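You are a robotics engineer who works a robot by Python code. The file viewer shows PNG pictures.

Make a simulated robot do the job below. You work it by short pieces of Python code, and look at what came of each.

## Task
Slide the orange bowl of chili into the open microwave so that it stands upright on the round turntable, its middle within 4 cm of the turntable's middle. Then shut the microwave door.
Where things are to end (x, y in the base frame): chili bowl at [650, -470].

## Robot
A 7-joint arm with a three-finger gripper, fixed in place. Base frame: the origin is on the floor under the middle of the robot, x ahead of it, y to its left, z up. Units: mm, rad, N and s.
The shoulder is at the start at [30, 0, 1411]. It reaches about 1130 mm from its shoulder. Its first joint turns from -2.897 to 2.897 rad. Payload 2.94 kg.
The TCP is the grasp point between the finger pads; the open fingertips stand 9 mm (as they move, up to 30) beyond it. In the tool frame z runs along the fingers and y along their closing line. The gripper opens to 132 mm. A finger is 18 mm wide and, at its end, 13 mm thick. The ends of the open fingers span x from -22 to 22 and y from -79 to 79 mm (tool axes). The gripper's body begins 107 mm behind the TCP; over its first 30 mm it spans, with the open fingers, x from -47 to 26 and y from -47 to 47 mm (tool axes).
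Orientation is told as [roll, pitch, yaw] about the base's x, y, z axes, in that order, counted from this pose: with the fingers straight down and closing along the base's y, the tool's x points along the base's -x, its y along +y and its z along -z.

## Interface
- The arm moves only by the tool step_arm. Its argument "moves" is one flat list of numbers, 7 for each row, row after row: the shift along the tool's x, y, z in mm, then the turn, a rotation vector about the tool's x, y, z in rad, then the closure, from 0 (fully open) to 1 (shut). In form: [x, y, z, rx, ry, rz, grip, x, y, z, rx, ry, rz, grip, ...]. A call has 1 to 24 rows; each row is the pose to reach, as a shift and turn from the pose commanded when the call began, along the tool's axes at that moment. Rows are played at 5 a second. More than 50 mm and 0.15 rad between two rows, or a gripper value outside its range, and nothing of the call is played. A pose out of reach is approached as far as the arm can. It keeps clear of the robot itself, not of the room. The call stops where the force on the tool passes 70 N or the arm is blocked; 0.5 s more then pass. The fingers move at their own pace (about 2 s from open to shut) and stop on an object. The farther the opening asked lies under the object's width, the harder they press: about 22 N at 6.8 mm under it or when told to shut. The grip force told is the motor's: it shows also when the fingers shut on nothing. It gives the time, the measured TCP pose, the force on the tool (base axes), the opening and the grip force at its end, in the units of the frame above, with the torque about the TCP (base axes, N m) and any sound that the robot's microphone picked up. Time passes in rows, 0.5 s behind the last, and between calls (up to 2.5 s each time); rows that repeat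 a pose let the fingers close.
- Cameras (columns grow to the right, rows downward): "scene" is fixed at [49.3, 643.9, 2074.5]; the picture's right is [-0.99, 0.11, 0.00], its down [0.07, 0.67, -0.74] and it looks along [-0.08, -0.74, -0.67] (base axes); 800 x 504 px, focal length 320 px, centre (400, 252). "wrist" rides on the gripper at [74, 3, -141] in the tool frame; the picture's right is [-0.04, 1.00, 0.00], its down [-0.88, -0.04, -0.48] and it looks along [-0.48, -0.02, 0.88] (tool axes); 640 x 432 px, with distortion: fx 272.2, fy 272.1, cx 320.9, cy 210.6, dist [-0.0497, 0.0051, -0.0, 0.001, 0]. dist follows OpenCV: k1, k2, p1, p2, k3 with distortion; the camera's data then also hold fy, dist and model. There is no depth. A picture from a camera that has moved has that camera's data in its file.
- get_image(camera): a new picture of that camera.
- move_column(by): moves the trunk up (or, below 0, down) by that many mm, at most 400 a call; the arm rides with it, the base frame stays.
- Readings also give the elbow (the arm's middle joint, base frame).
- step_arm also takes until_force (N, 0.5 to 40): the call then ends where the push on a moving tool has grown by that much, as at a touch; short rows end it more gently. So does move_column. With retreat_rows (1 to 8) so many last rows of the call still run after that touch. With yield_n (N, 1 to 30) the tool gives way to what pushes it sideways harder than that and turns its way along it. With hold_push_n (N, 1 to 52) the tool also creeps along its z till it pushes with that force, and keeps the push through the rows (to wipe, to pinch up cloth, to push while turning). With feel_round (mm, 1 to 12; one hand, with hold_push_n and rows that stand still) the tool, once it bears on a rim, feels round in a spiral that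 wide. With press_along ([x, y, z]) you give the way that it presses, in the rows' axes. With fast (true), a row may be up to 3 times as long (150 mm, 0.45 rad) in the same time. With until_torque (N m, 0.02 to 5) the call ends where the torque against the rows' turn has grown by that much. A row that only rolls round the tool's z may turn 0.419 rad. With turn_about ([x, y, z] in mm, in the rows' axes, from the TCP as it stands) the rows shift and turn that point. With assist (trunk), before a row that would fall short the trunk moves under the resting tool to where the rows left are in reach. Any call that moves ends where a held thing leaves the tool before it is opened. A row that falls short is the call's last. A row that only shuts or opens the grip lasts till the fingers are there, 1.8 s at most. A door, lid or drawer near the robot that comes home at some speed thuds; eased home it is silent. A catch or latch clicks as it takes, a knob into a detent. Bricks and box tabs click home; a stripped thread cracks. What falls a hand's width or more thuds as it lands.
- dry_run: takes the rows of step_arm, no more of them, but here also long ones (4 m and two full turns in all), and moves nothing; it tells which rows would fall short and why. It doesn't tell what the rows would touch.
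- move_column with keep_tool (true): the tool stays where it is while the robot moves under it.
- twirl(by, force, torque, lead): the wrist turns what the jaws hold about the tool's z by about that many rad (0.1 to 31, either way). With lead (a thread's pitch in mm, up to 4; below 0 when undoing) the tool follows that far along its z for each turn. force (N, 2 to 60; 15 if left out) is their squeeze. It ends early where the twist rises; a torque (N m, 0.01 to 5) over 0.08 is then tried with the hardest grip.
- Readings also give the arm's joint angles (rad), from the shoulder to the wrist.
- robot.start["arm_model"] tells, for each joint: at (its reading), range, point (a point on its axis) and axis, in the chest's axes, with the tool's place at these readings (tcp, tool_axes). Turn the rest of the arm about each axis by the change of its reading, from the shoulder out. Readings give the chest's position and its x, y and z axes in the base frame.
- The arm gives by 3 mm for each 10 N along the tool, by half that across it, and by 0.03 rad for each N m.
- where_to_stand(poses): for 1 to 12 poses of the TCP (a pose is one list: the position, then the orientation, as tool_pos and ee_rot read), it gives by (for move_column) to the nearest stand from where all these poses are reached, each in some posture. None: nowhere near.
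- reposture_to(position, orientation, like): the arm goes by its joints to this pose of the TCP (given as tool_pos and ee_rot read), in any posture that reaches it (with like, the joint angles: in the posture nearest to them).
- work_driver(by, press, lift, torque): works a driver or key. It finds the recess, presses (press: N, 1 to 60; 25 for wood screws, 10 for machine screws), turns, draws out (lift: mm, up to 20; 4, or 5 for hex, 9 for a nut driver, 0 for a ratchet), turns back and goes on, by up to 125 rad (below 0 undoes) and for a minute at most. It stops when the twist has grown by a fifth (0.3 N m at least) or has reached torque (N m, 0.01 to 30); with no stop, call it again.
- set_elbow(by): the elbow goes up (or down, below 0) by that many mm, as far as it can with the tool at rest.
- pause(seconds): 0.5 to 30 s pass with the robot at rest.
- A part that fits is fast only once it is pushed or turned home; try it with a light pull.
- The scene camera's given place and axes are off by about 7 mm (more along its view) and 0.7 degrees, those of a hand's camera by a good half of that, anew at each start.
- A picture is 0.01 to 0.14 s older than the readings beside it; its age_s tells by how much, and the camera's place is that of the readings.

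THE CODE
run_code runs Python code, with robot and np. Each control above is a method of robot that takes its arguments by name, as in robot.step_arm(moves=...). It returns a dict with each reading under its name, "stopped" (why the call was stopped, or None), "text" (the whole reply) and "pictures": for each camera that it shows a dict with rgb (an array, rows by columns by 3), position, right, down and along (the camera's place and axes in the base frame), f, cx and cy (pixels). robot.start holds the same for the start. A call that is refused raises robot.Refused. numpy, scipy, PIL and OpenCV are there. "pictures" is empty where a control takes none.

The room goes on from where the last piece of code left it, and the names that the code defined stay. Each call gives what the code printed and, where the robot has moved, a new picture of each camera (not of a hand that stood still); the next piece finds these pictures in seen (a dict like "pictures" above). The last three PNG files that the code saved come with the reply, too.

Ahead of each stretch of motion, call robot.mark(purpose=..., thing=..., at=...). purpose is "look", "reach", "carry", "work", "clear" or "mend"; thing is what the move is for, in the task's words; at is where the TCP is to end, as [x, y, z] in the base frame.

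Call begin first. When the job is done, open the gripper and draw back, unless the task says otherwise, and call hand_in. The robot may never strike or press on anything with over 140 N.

Request:
begin()

```text
The code runs in /workdir/runs/start0.
clock: 0.0
tool_pos: [553.1, -138.9, 1654.1]
ee_rot: [-0.002, 0.002, -0.001]
force: [-1.1, 0.3, -0.4]
ft_torque: [-0.04, 0.02, -0.01]
width: 132.1
finger_force: 0.1
joint angles: [0.262, 0.311, -0.232, 1.398, 0.0, 1.662, -0.262]
elbow: [153.0, -33.8, 1844.9]
trunk travel left (down, up): [-475.0, 65.0]
chest position: [6.4, 0.3, 1409.9]
chest axes: [[1.0, 0.0, -0.0041], [0.0, 1.0, 0.0], [0.0041, 0.0, 1.0]]
at 0 s; pictures: scene, wrist
```

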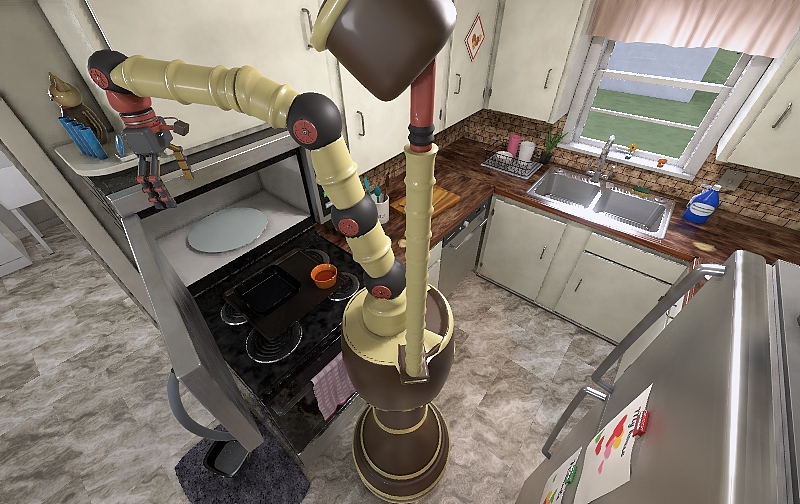

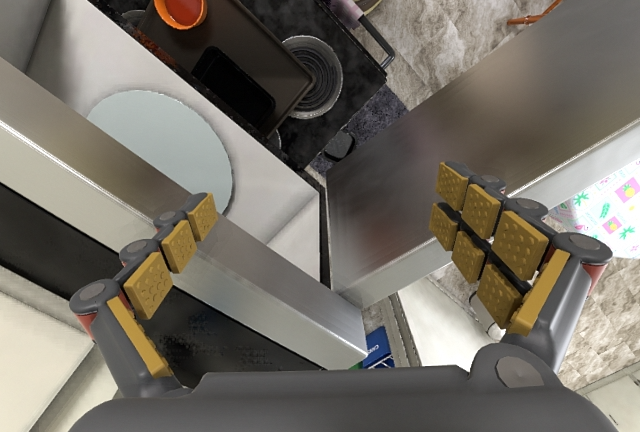

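```python
import numpy as np
from PIL import Image
s=robot.start
for k,v in s.items():
    if k!='pictures': print(k,v)
for c,p in s['pictures'].items():
    print(c,{k:v for k,v in p.items() if k!='rgb'})
im=Image.fromarray(s['pictures']['scene']['rgb'])
im.crop((100,100,420,480)).resize((1120,1330),Image.LANCZOS).save('a.png')
Image.fromarray(s['pictures']['wrist']['rgb']).resize((1600,1080),Image.LANCZOS).save('b.png')
```

```text
stopped None
text clock: 0.0
tool_pos: [553.1, -138.9, 1654.1]
ee_rot: [-0.002, 0.002, -0.001]
force: [-1.1, 0.3, -0.4]
ft_torque: [-0.04, 0.02, -0.01]
width: 132.1
finger_force: 0.1
joint angles: [0.262, 0.311, -0.232, 1.398, 0.0, 1.662, -0.262]
elbow: [153.0, -33.8, 1844.9]
trunk travel left (down, up): [-475.0, 65.0]
chest position: [6.4, 0.3, 1409.9]
chest axes: [[1.0, 0.0, -0.0041], [0.0, 1.0, 0.0], [0.0041, 0.0, 1.0]]
clock 0.0
tool_pos [553.1, -138.9, 1654.1]
ee_rot [-0.002, 0.002, -0.001]
force [-1.1, 0.3, -0.4]
ft_torque [-0.04, 0.02, -0.01]
width 132.1
finger_force 0.1
joint angles [0.262, 0.311, -0.232, 1.398, 0.0, 1.662, -0.262]
elbow [153.0, -33.8, 1844.9]
trunk travel left (down, up) [-475.0, 65.0]
chest position [6.4, 0.3, 1409.9]
chest axes [[1.0, 0.0, -0.0041], [0.0, 1.0, 0.0], [0.0041, 0.0, 1.0]]
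arm_model {'at': [0.26232, 0.31015, -0.23143, 1.39818, 0.0007, 1.6619, -0.26232], 'range': [[-2.86234, 2.86234], [-1.46608, 2.05949], [-0.45379, 1.65806], [0.03491, 2.56563], [-2.86234, 2.86234], [-2.00713, 2.00713], [-3.00197, 3.00197]], 'point': [[25.0, 0.0, -176.8], [24.2, 0.0, 1.2], [89.3, -17.7, 214.4], [145.4, -33.0, 434.3], [268.4, -66.1, 488.5], [538.2, -138.6, 516.0], [538.7, -138.6, 446.0]], 'axis': [[0.0041, 0.0, -1.0], [0.2593, 0.9658, 0.0011], [0.2593, 0.9658, 0.0011], [0.2593, 0.9658, 0.0011], [0.9611, -0.2582, 0.0977], [0.2592, 0.9658, 0.0018], [0.007, -0.0001, -1.0]], 'slides': [False, False, False, False, False, False, False], 'tcp': [540.1, -138.6, 248.0], 'tool_axes': [[-1.0, 0.0, -0.007], [0.0, 1.0, -0.0001], [0.007, -0.0001, -1.0]]}
scene {'position': array([  49.3,  643.9, 2074.5]), 'right': array([-0.9942,  0.1072,  0.    ]), 'down': array([ 0.0721,  0.6692, -0.7396]), 'along': array([-0.0793, -0.7353, -0.6731]), 'f': 320.2, 'cx': 400.0, 'cy': 252.0, 'age_s': 0.108}
wrist {'position': array([ 480.2, -135.5, 1793.3]), 'right': array([4.260e-02, 9.991e-01, 9.000e-04]), 'down': array([ 0.8793, -0.0379,  0.4747]), 'along': array([ 0.4744, -0.0195, -0.8801]), 'f': 272.2, 'cx': 320.9, 'cy': 210.6, 'fy': 272.1, 'dist': array([-0.0497,  0.0051, -0.    ,  0.001 ,  0.    ]), 'model': 'radial', 'age_s': 0.017}
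at 0 s; pictures: a.png, b.png
```

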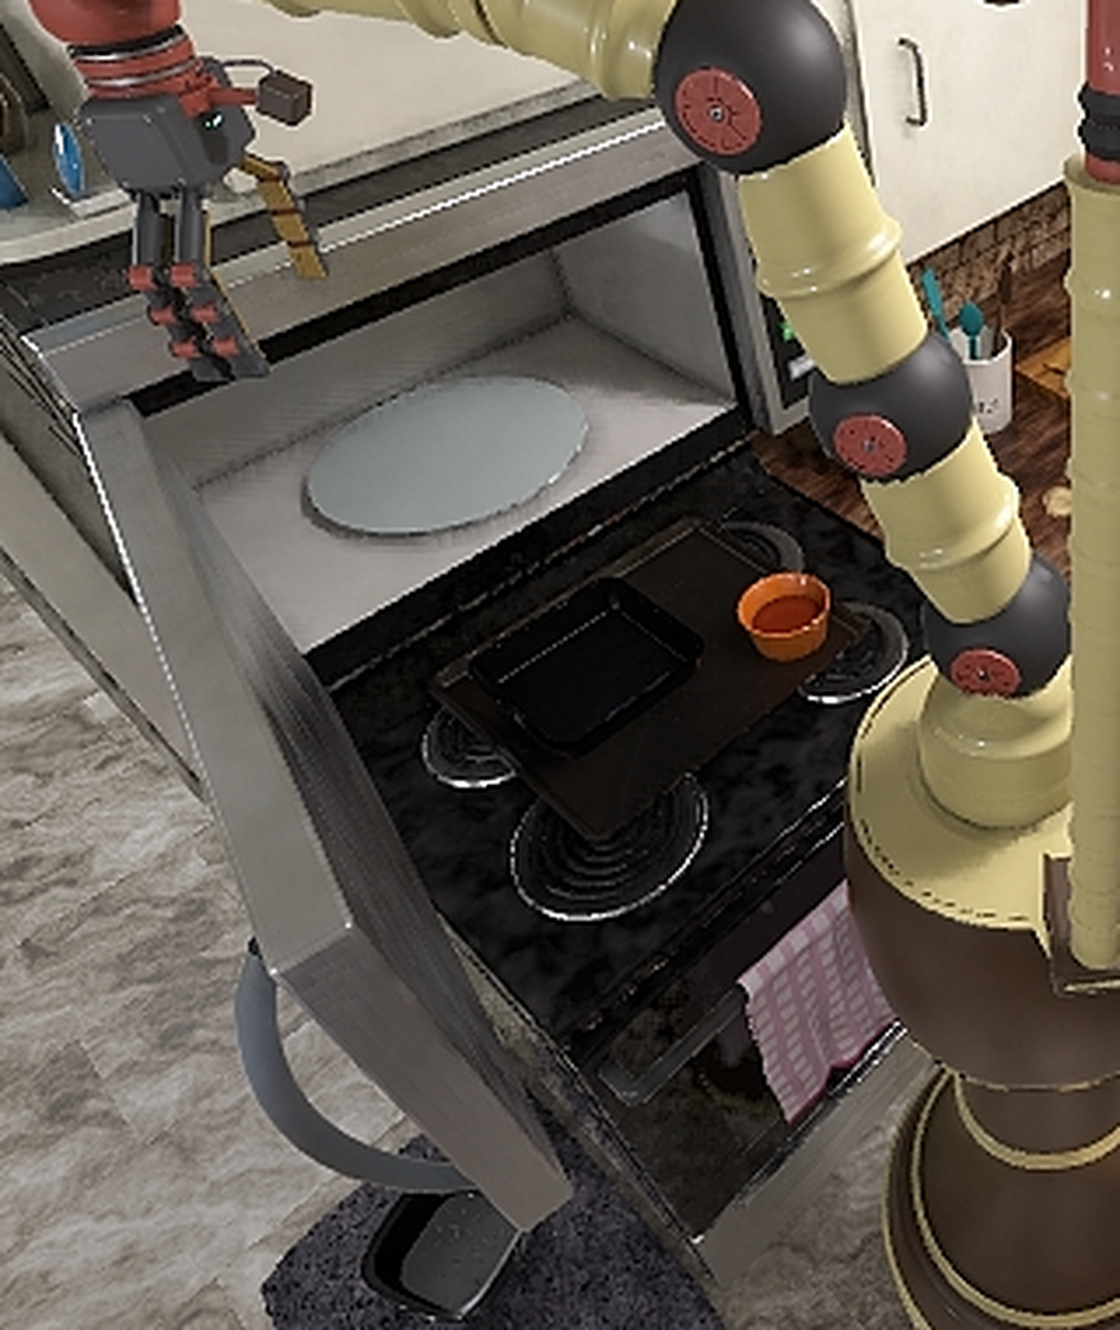

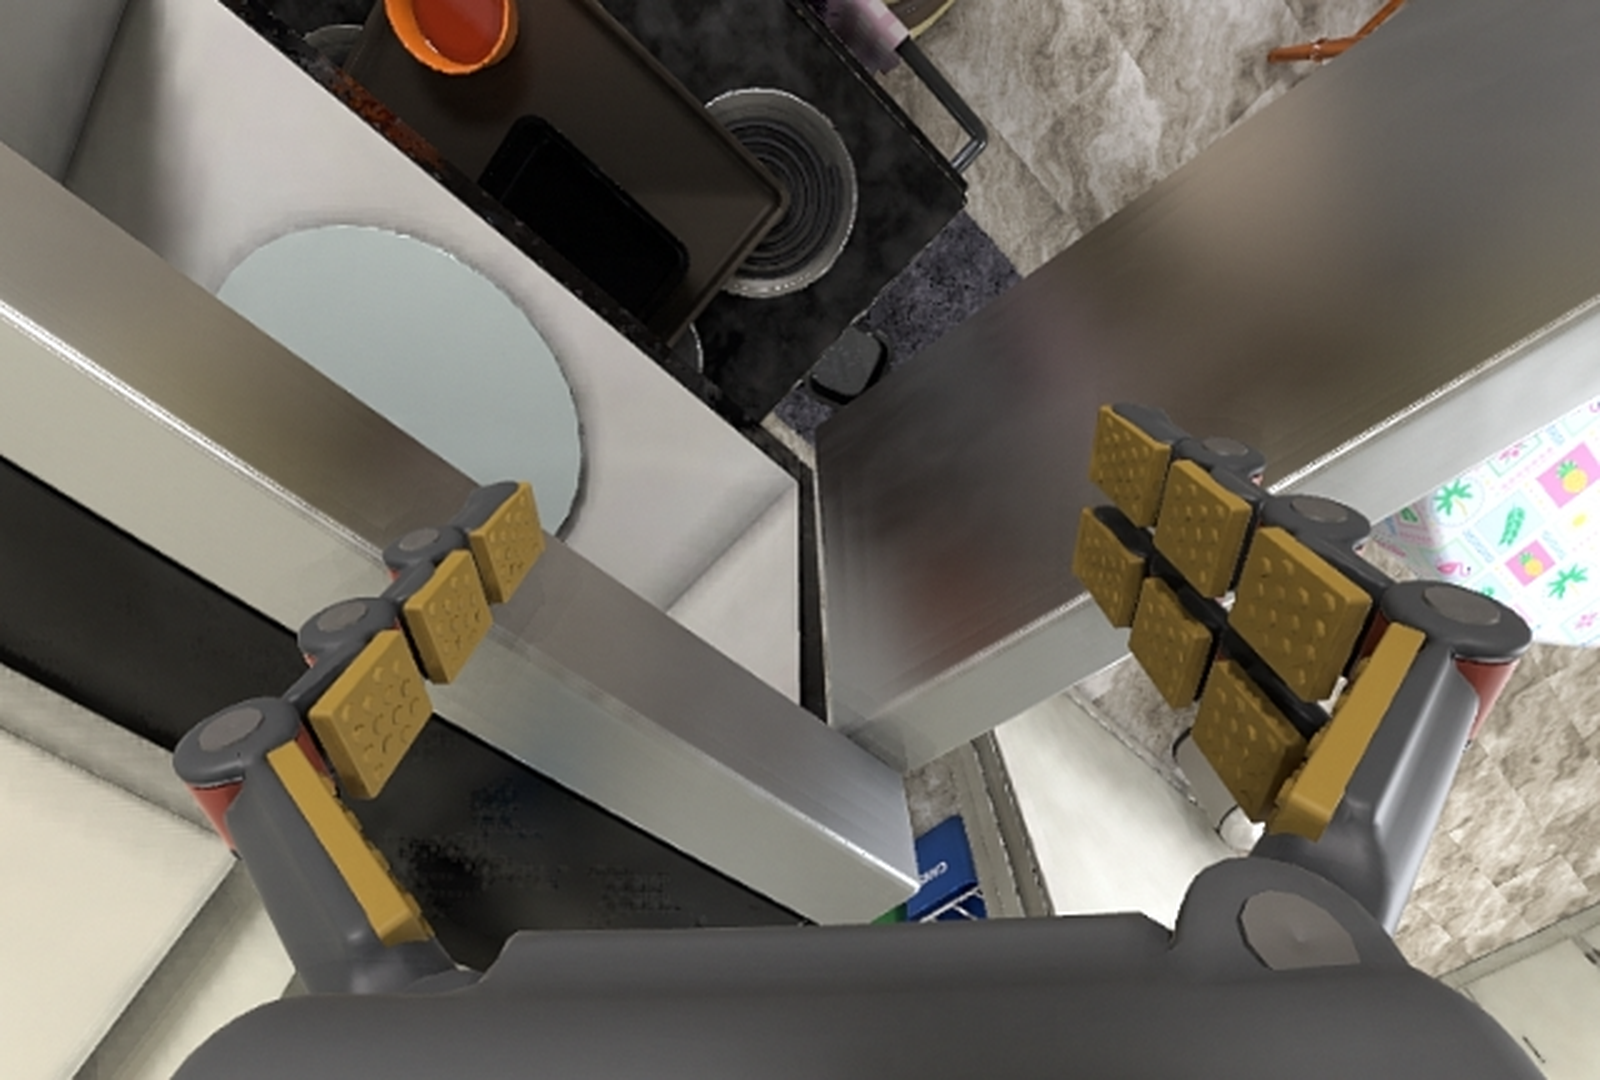

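```python
import cv2
from scipy.spatial.transform import Rotation as Rot
from scipy.optimize import least_squares
from PIL import ImageDraw
np.set_printoptions(precision=3,suppress=True,linewidth=150)
def camR(p): return np.array([p['right'],p['down'],p['along']],float)
def KD(p):
    K=np.array([[p['f'],0,p['cx']],[0,p.get('fy',p['f']),p['cy']],[0,0,1.]])
    D=np.array(p.get('dist',np.zeros(5)),float)
    return K,D
def ray(p,uv):
    K,D=KD(p)
    n=cv2.undistortPoints(np.array([[uv]],float),K,D)[0,0]
    d=camR(p).T@np.array([n[0],n[1],1.]); return np.array(p['position'],float),d/np.linalg.norm(d)
def proj(p,X):
    K,D=KD(p); X=np.atleast_2d(X).astype(float)
    Xc=(X-np.array(p['position']))@camR(p).T
    uv,_=cv2.projectPoints(Xc,np.zeros(3),np.zeros(3),K,D)
    return uv[:,0,:]
def tri(*obs):
    A=np.zeros((3,3));b=np.zeros(3);rs=[]
    for p,uv in obs:
        o,d=ray(p,uv);M=np.eye(3)-np.outer(d,d);A+=M;b+=M@o;rs.append((o,M))
    X=np.linalg.solve(A,b)
    return X,[round(float(np.linalg.norm(M@(X-o))),1) for o,M in rs]
def onz(p,uv,z):
    o,d=ray(p,uv);return o+d*(z-o[2])/d[2]
def zoom(p,box,k,name,grid=10,gamma=1.0,marks=None):
    rgb=p['rgb']
    if gamma!=1: rgb=(255*(rgb/255.)**gamma).astype(np.uint8)
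    im=Image.fromarray(rgb).crop(box).resize(((box[2]-box[0])*k,(box[3]-box[1])*k),Image.BICUBIC)
    d=ImageDraw.Draw(im)
    if grid:
        for x in range((box[0]//grid+1)*grid,box[2],grid):
            X=(x-box[0]+.5)*k; d.line([(X,0),(X,8)],fill=(255,255,0)); d.text((X+2,8),str(x),fill=(255,255,0))
        for y in range((box[1]//grid+1)*grid,box[3],grid):
            Y=(y-box[1]+.5)*k; d.line([(0,Y),(8,Y)],fill=(255,255,0)); d.text((10,Y-5),str(y),fill=(255,255,0))
    if marks is not None:
        for u,v in marks:
            X=(u-box[0]+.5)*k;Y=(v-box[1]+.5)*k
            d.ellipse([X-2,Y-2,X+2,Y+2],fill=(0,255,0))
    im.save(name)
S0=s['pictures']['scene'];W0=s['pictures']['wrist']
zoom(S0,(110,130,350,330),6,'a.png',gamma=0.7)
zoom(S0,(295,250,355,305),18,'b.png',grid=5)
zoom(W0,(120,0,400,200),5,'c.png',gamma=0.6)
```

```text
at 0 s; pictures: a.png, b.png, c.png
```

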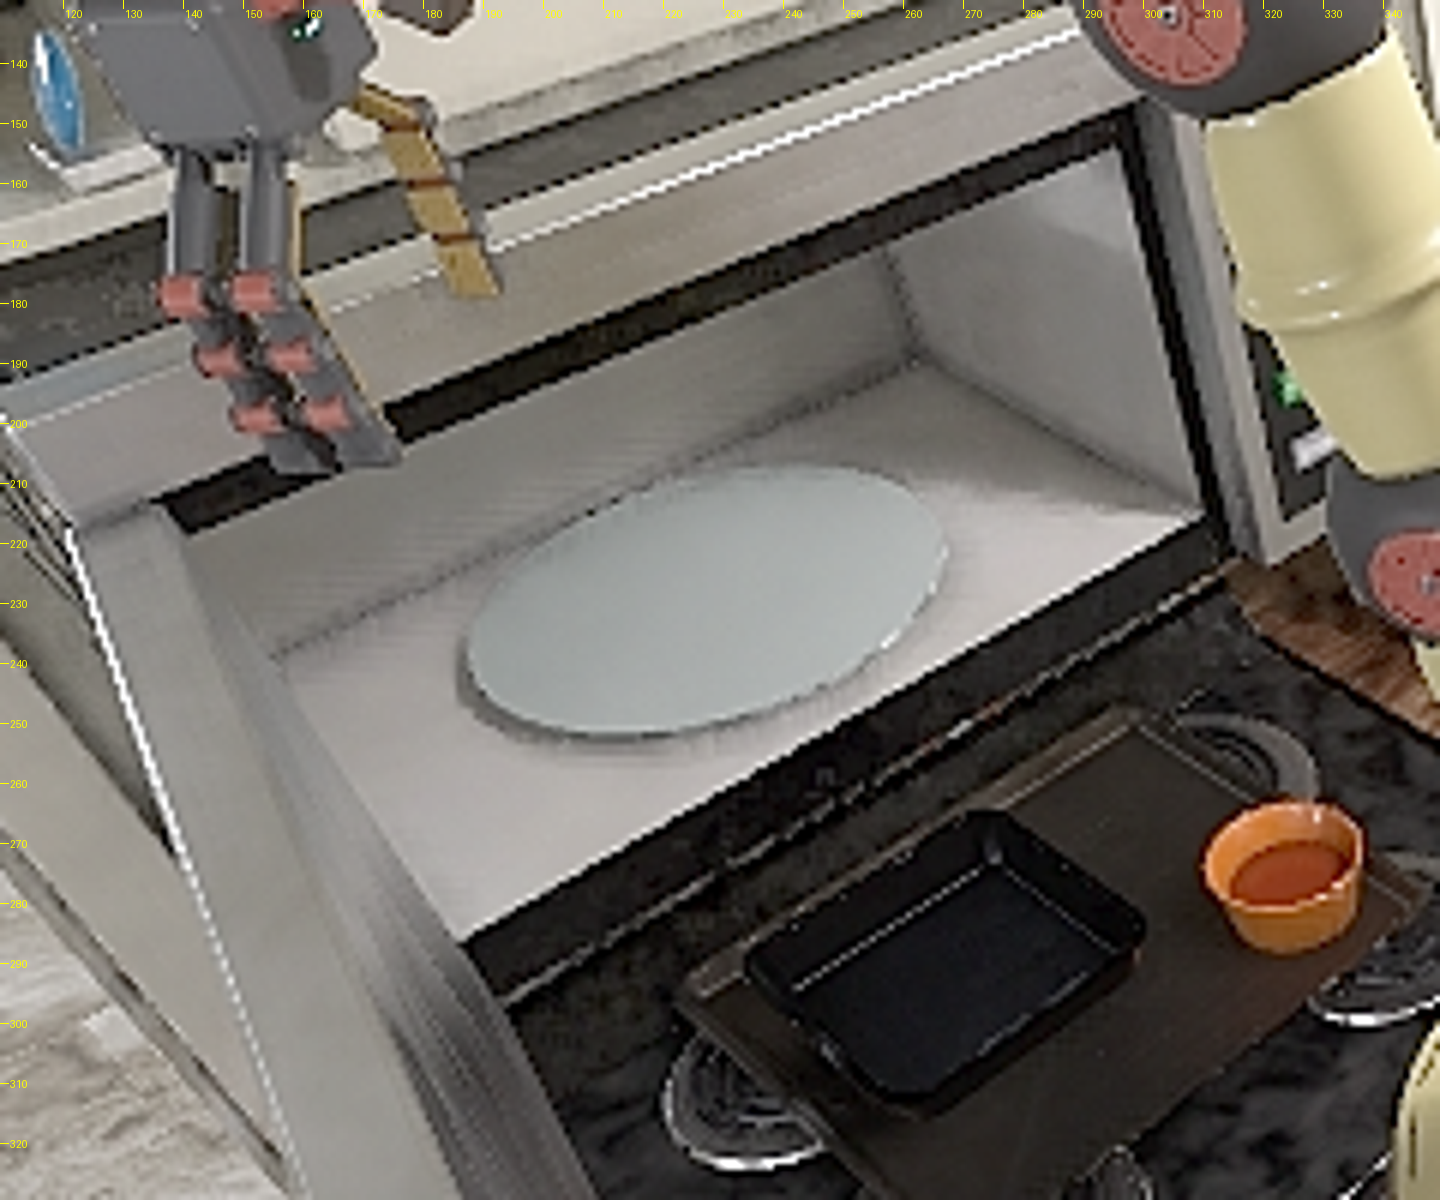

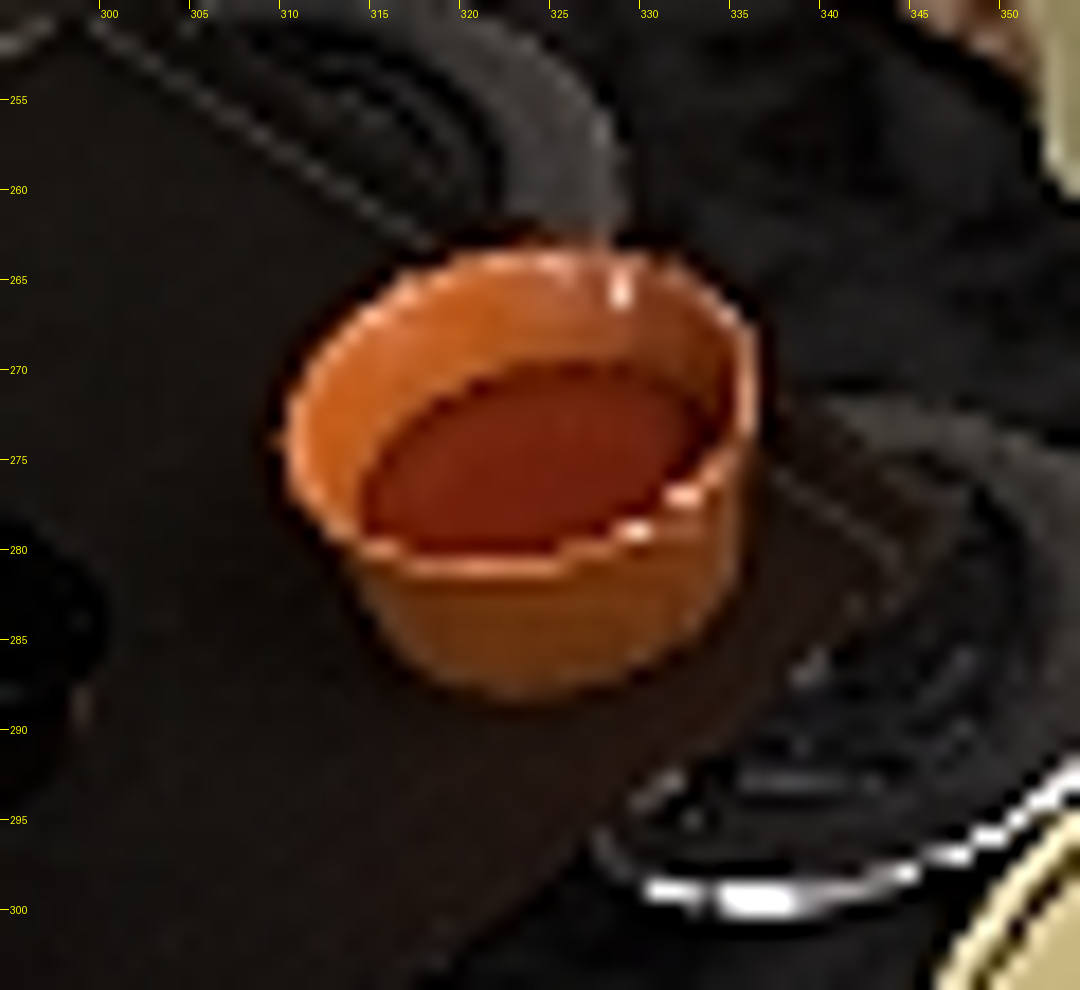

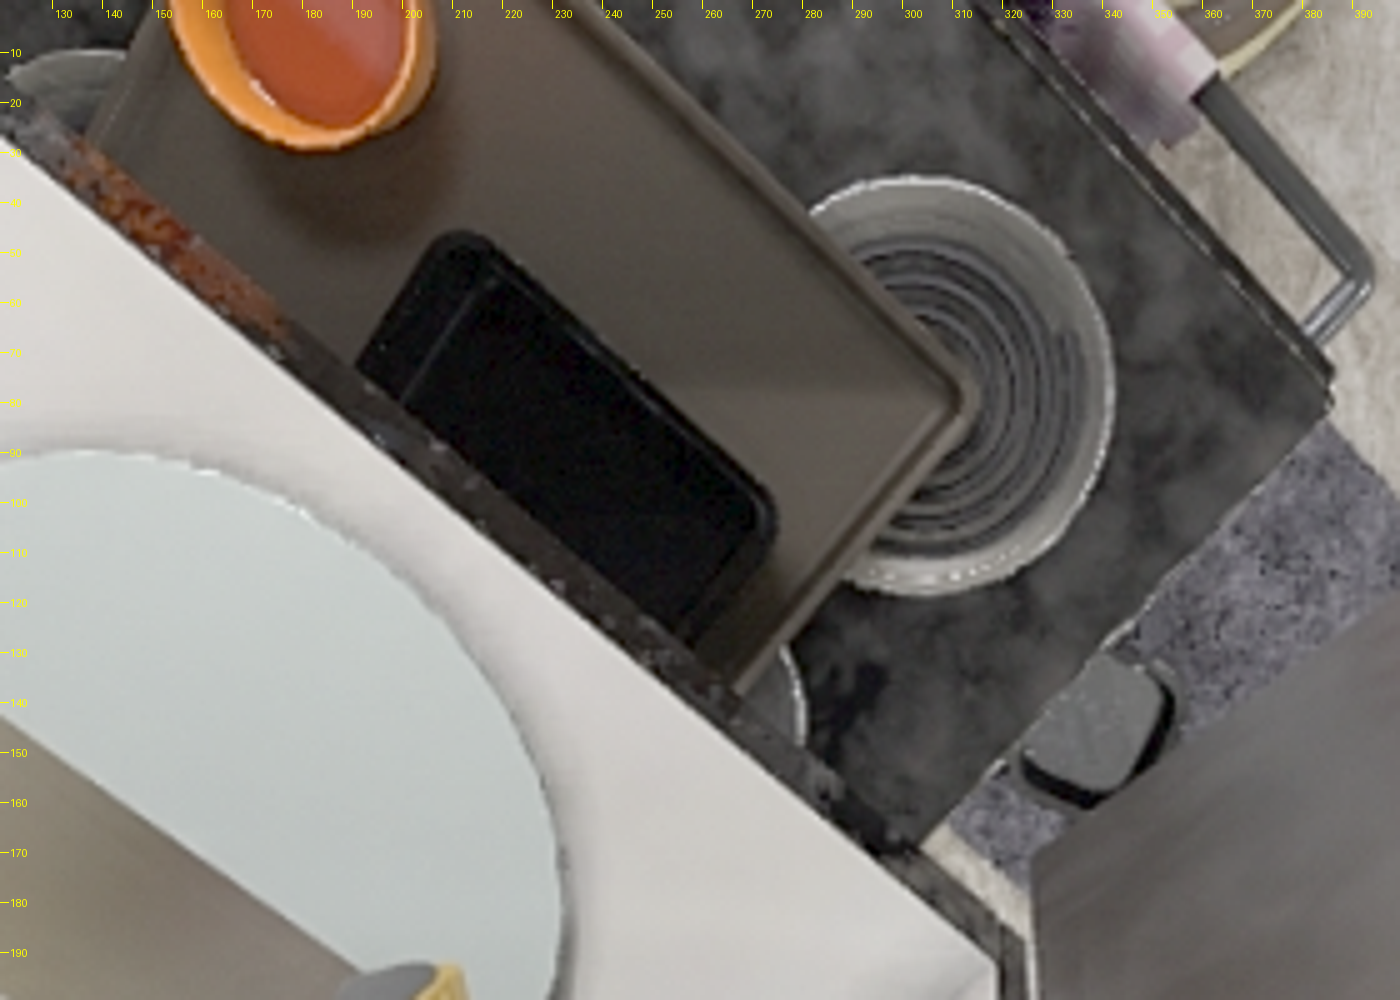

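```python
def z2p(box,k,pts): return [((x/k)-.5+box[0],(y/k)-.5+box[1]) for x,y in pts]
def fitcircle(obs,x0):
    def res(x):
        r=[]
        for p,pts in obs:
            for uv in pts:
                X=onz(p,uv,x[2]); r.append(np.hypot(X[0]-x[0],X[1]-x[1])-x[3])
        return r
    o=least_squares(res,x0);return o.x,np.std(o.fun)
bs=z2p((295,250),18,[(287,440),(320,355),(400,285),(500,252),(600,250),(690,275),(755,345),(757,410),(715,485),(630,540),(540,574),(440,574),(340,540),(297,490)])
bw=z2p((120,0),5,[(170,5),(185,55),(225,110),(280,146),(330,151),(380,128),(412,85),(425,30)])
print('bowl',fitcircle([(S0,bs),(W0,bw)],[300,-400,1000,55]))
ts=z2p((110,130),6,[(467,655),(490,590),(560,535),(660,485),(780,465),(880,475),(935,510),(947,555),(915,615),(830,680),(720,720),(610,733),(520,715),(480,690)])
tw=z2p((120,0),5,[(10,457),(100,450),(200,466),(300,511),(400,580),(480,672),(540,790),(560,900),(553,980)])
print('turntable',fitcircle([(S0,ts),(W0,tw)],[650,-470,1300,150]))
zoom(W0,(280,140,480,400),5,'a.png',gamma=0.8)
zoom(S0,(100,180,290,470),5,'b.png',gamma=0.8)
zoom(W0,(0,0,240,200),5,'c.png',gamma=0.8)
```

```text
bowl (array([ 307.694, -503.007,  927.043,   64.477]), np.float64(1.5641400270130872))
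turntable (array([ 652.476, -490.953, 1245.485,  153.648]), np.float64(2.812073543475823))
at 0 s; pictures: a.png, b.png, c.png
```

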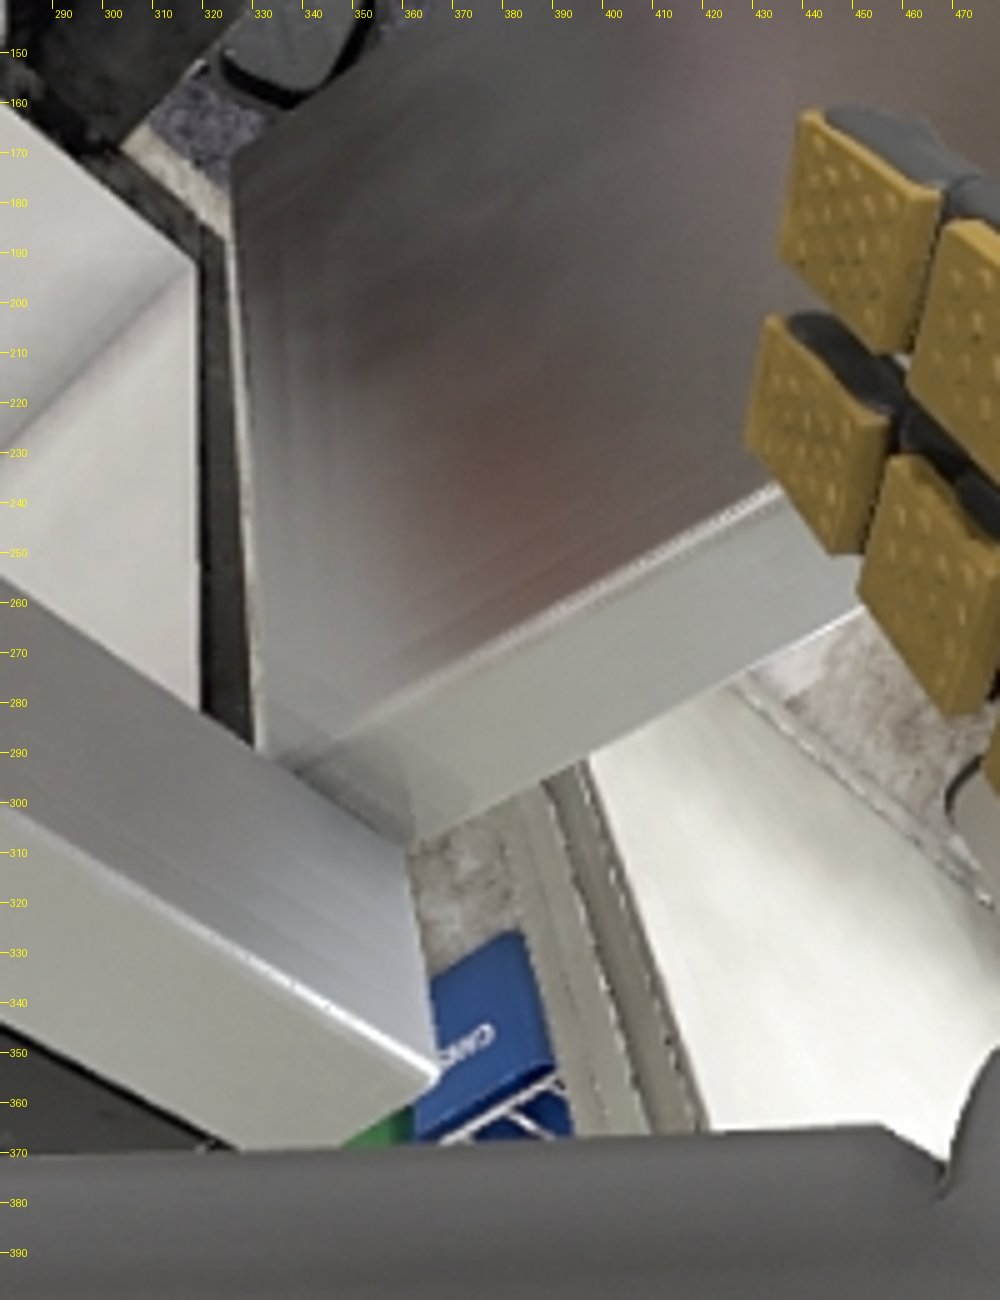

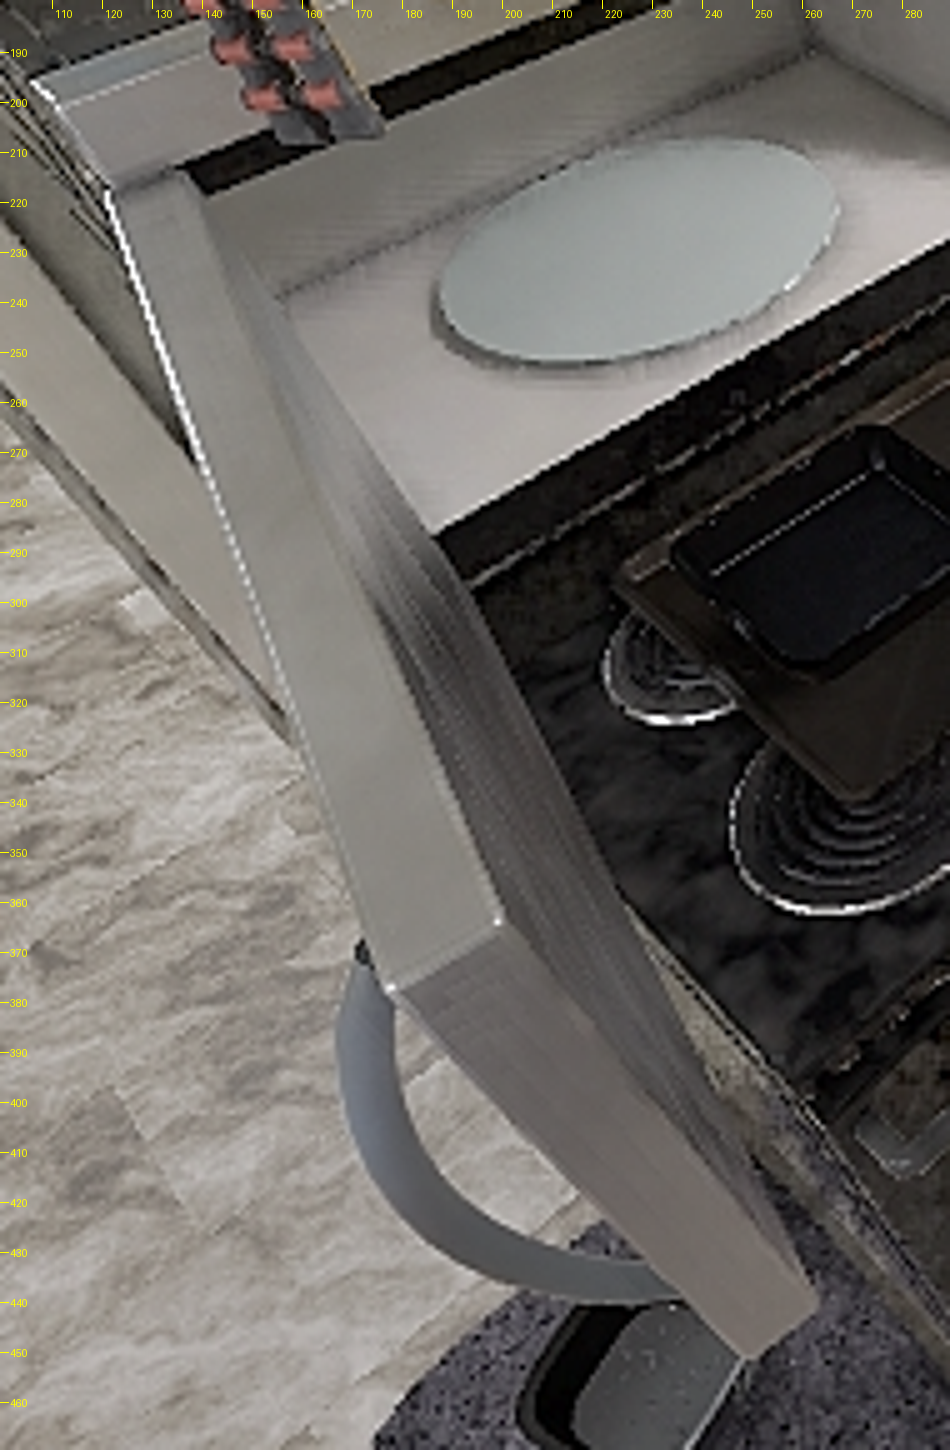

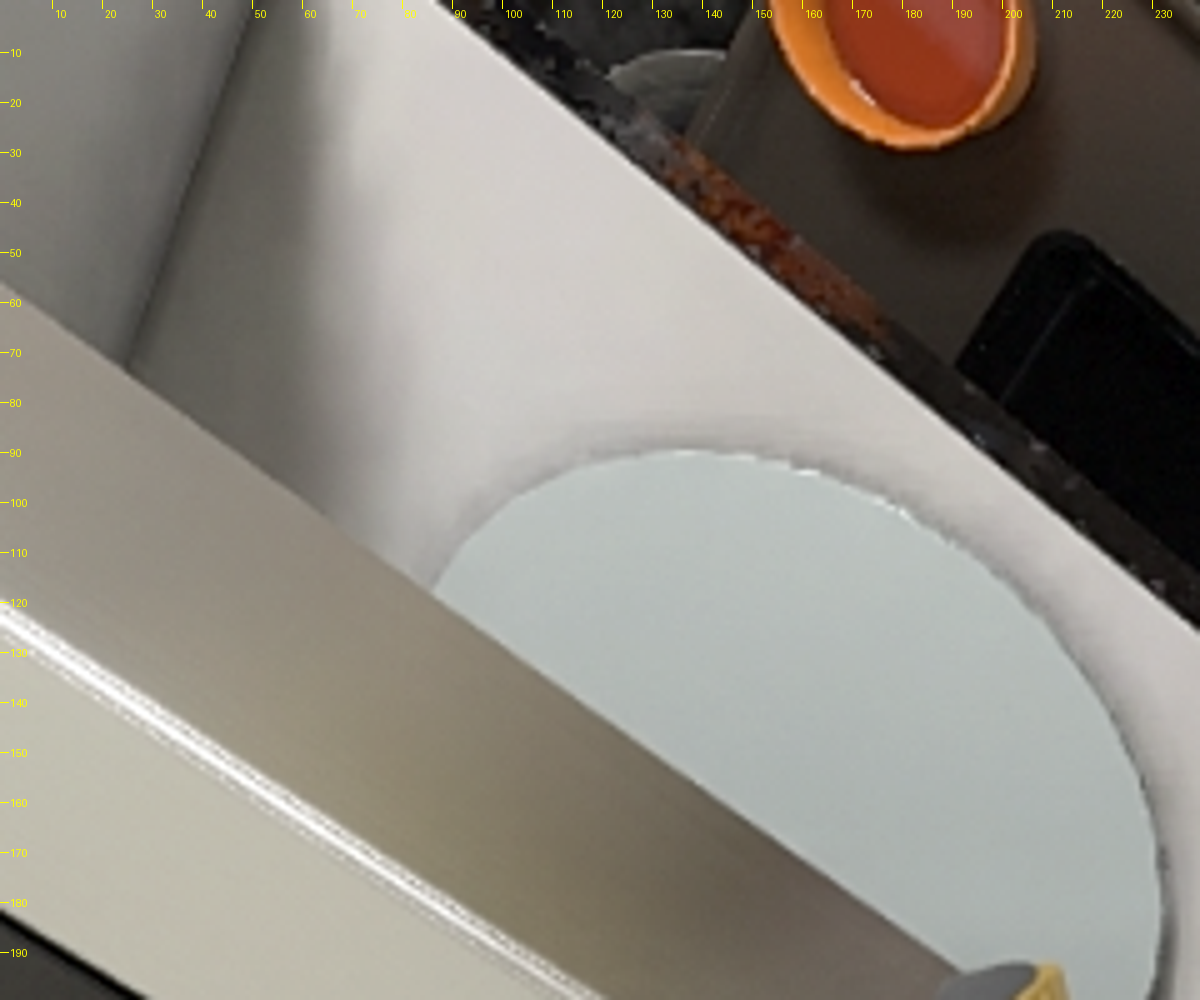

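```python
for n,a,b in [('mw top front left',(111,200.5),(366.5,354.5)),('door top outer hinge',(121,217.5),(361.5,308)),('tray corner',(271,339.5),(314,81)),('burner',(273,333),(303,77)),('stove handle corner',(279,413),(393,55))]:
    print(n,tri((S0,a),(W0,b)))
am=s['arm_model'];C=np.array(s['chest position']);CA=np.array(s['chest axes'])
pts=np.array([C+np.array(p)@CA for p in am['point']]+[C+np.array(am['tcp'])@CA])
print(pts)
tcp=np.array(s['tool_pos'])
tips=[tcp+[0,-66,-9],tcp+[9,-66,-9],tcp+[-9,-66,-9],tcp+[22,66,-9],tcp+[-22,66,-9],tcp+[22,79,-9],tcp+[-22,79,-9]]
zoom(S0,(70,30,430,330),4,'a.png',grid=20,marks=list(proj(S0,pts))+list(proj(S0,tips)))
zoom(S0,(120,150,210,225),12,'b.png',grid=10,marks=list(proj(S0,tips)))
zoom(W0,(0,100,640,432),2,'c.png',grid=20,marks=list(proj(W0,tips)))
```

```text
mw top front left (array([ 696.944, -105.154, 1640.428]), [9.0, 9.0])
door top outer hinge (array([ 700.706, -103.056, 1587.598]), [7.3, 7.3])
tray corner (array([ 515.844, -160.129,  889.461]), [5.5, 5.5])
burner (array([ 507.134, -190.218,  894.813]), [0.9, 0.9])
stove handle corner (array([458.094, 101.864, 786.551]), [1.3, 1.3])
[[  30.675    0.3   1232.998]
 [  30.605    0.3   1411.001]
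 [  96.579  -17.4   1623.934]
 [ 153.581  -32.7   1843.604]
 [ 276.803  -65.8   1897.3  ]
 [ 546.716 -138.3   1923.693]
 [ 546.929 -138.3   1853.691]
 [ 547.517 -138.3   1655.686]]
at 0 s; pictures: a.png, b.png, c.png
```

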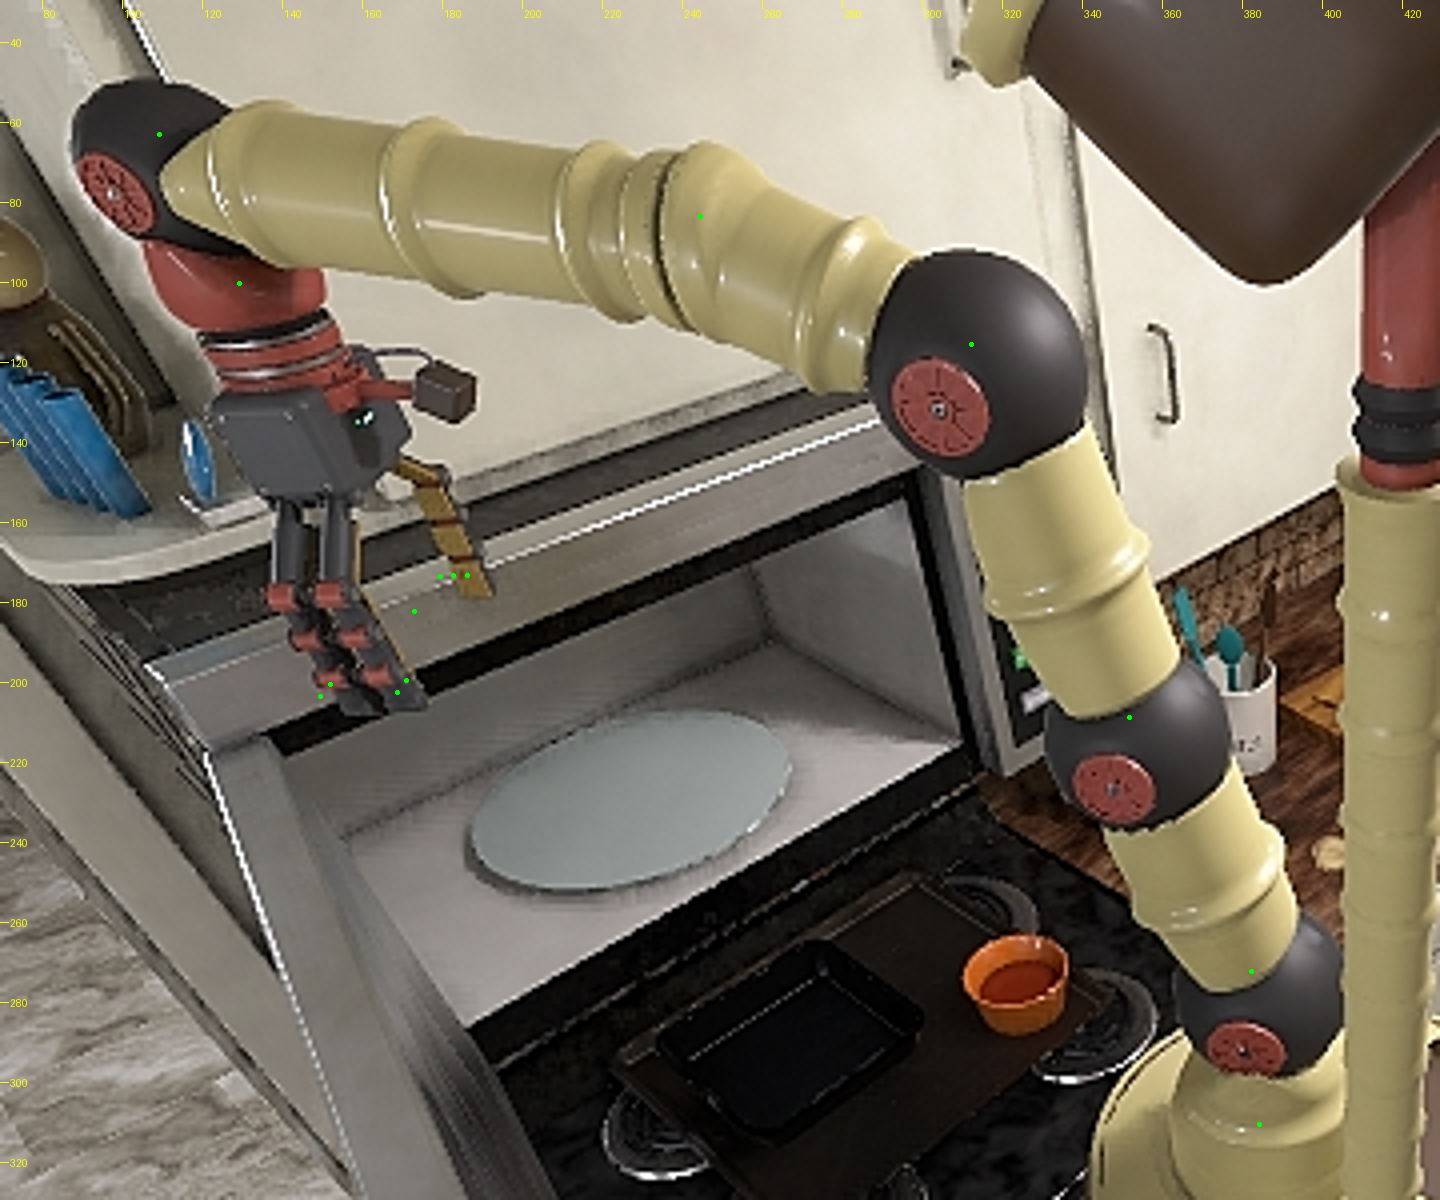

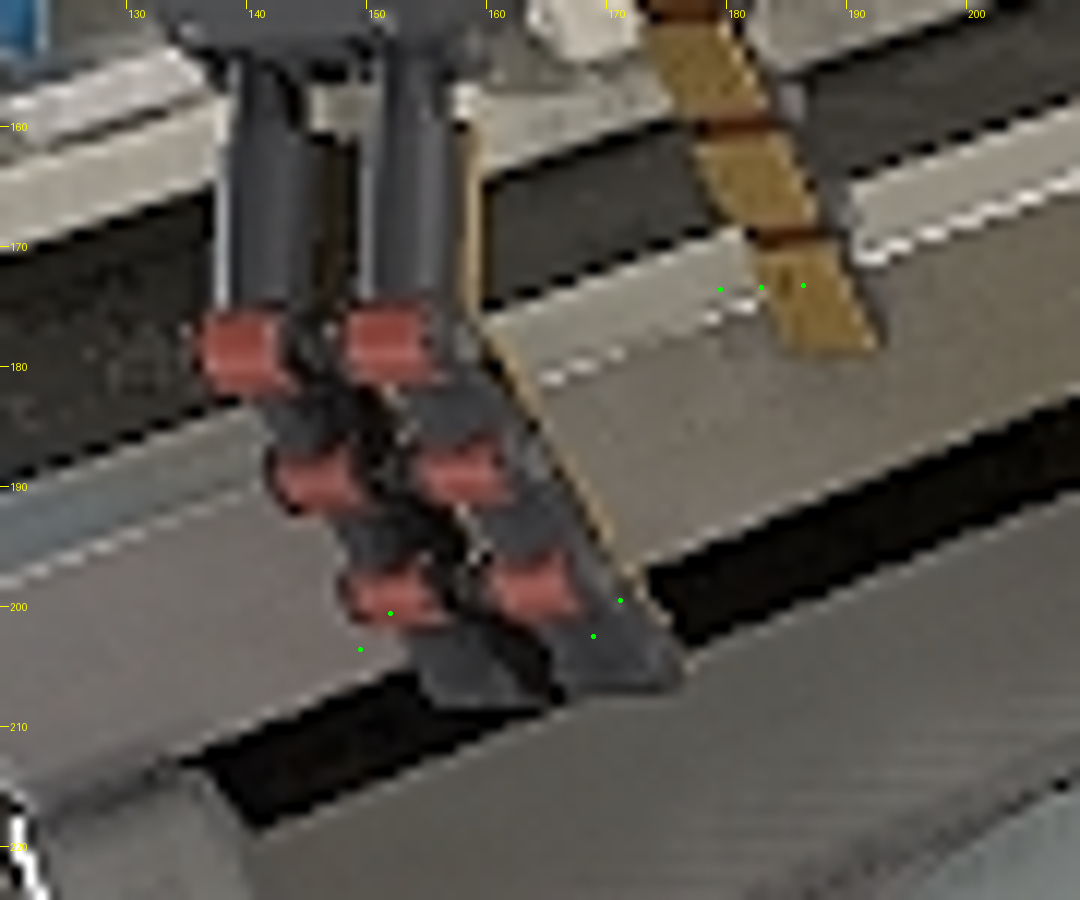

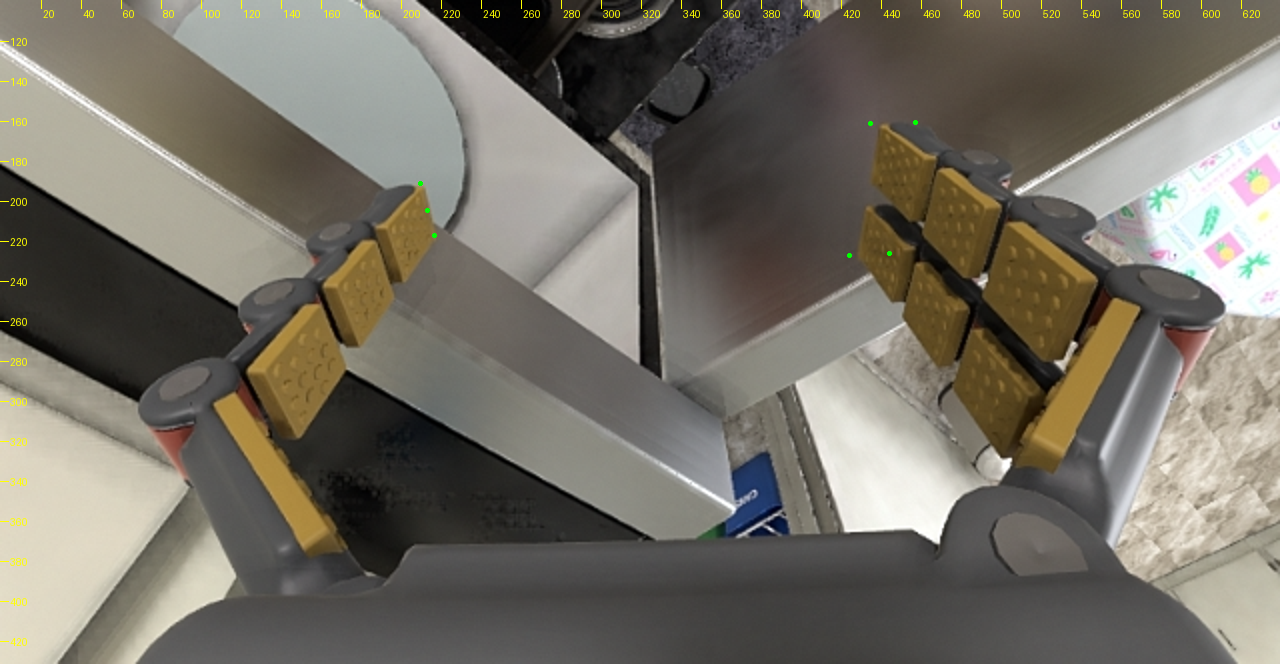

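```python
def toolR(rpy):
    return Rot.from_euler('xyz',rpy).as_matrix()@np.diag([-1.,1,-1])
R0=toolR(s['ee_rot']);print(R0)
def adj(p,x):
    # x: translation (cam axes) and rotvec (cam axes)
    q=dict(p);R=camR(p)
    u,_,vt=np.linalg.svd(R);R=u@vt
    q['position']=np.array(p['position'])+R.T@x[:3]
    R2=Rot.from_rotvec(x[3:6]).as_matrix()@R
    q['right'],q['down'],q['along']=R2
    return q
zoom(S0,(360,265,410,310),14,'a.png',grid=5)
zoom(S0,(280,85,350,155),14,'b.png',grid=5)
zoom(S0,(325,190,385,245),14,'c.png',grid=5)
```

```text
[[-1.     0.001 -0.002]
 [ 0.001  1.    -0.002]
 [ 0.002 -0.002 -1.   ]]
at 0 s; pictures: a.png, b.png, c.png
```

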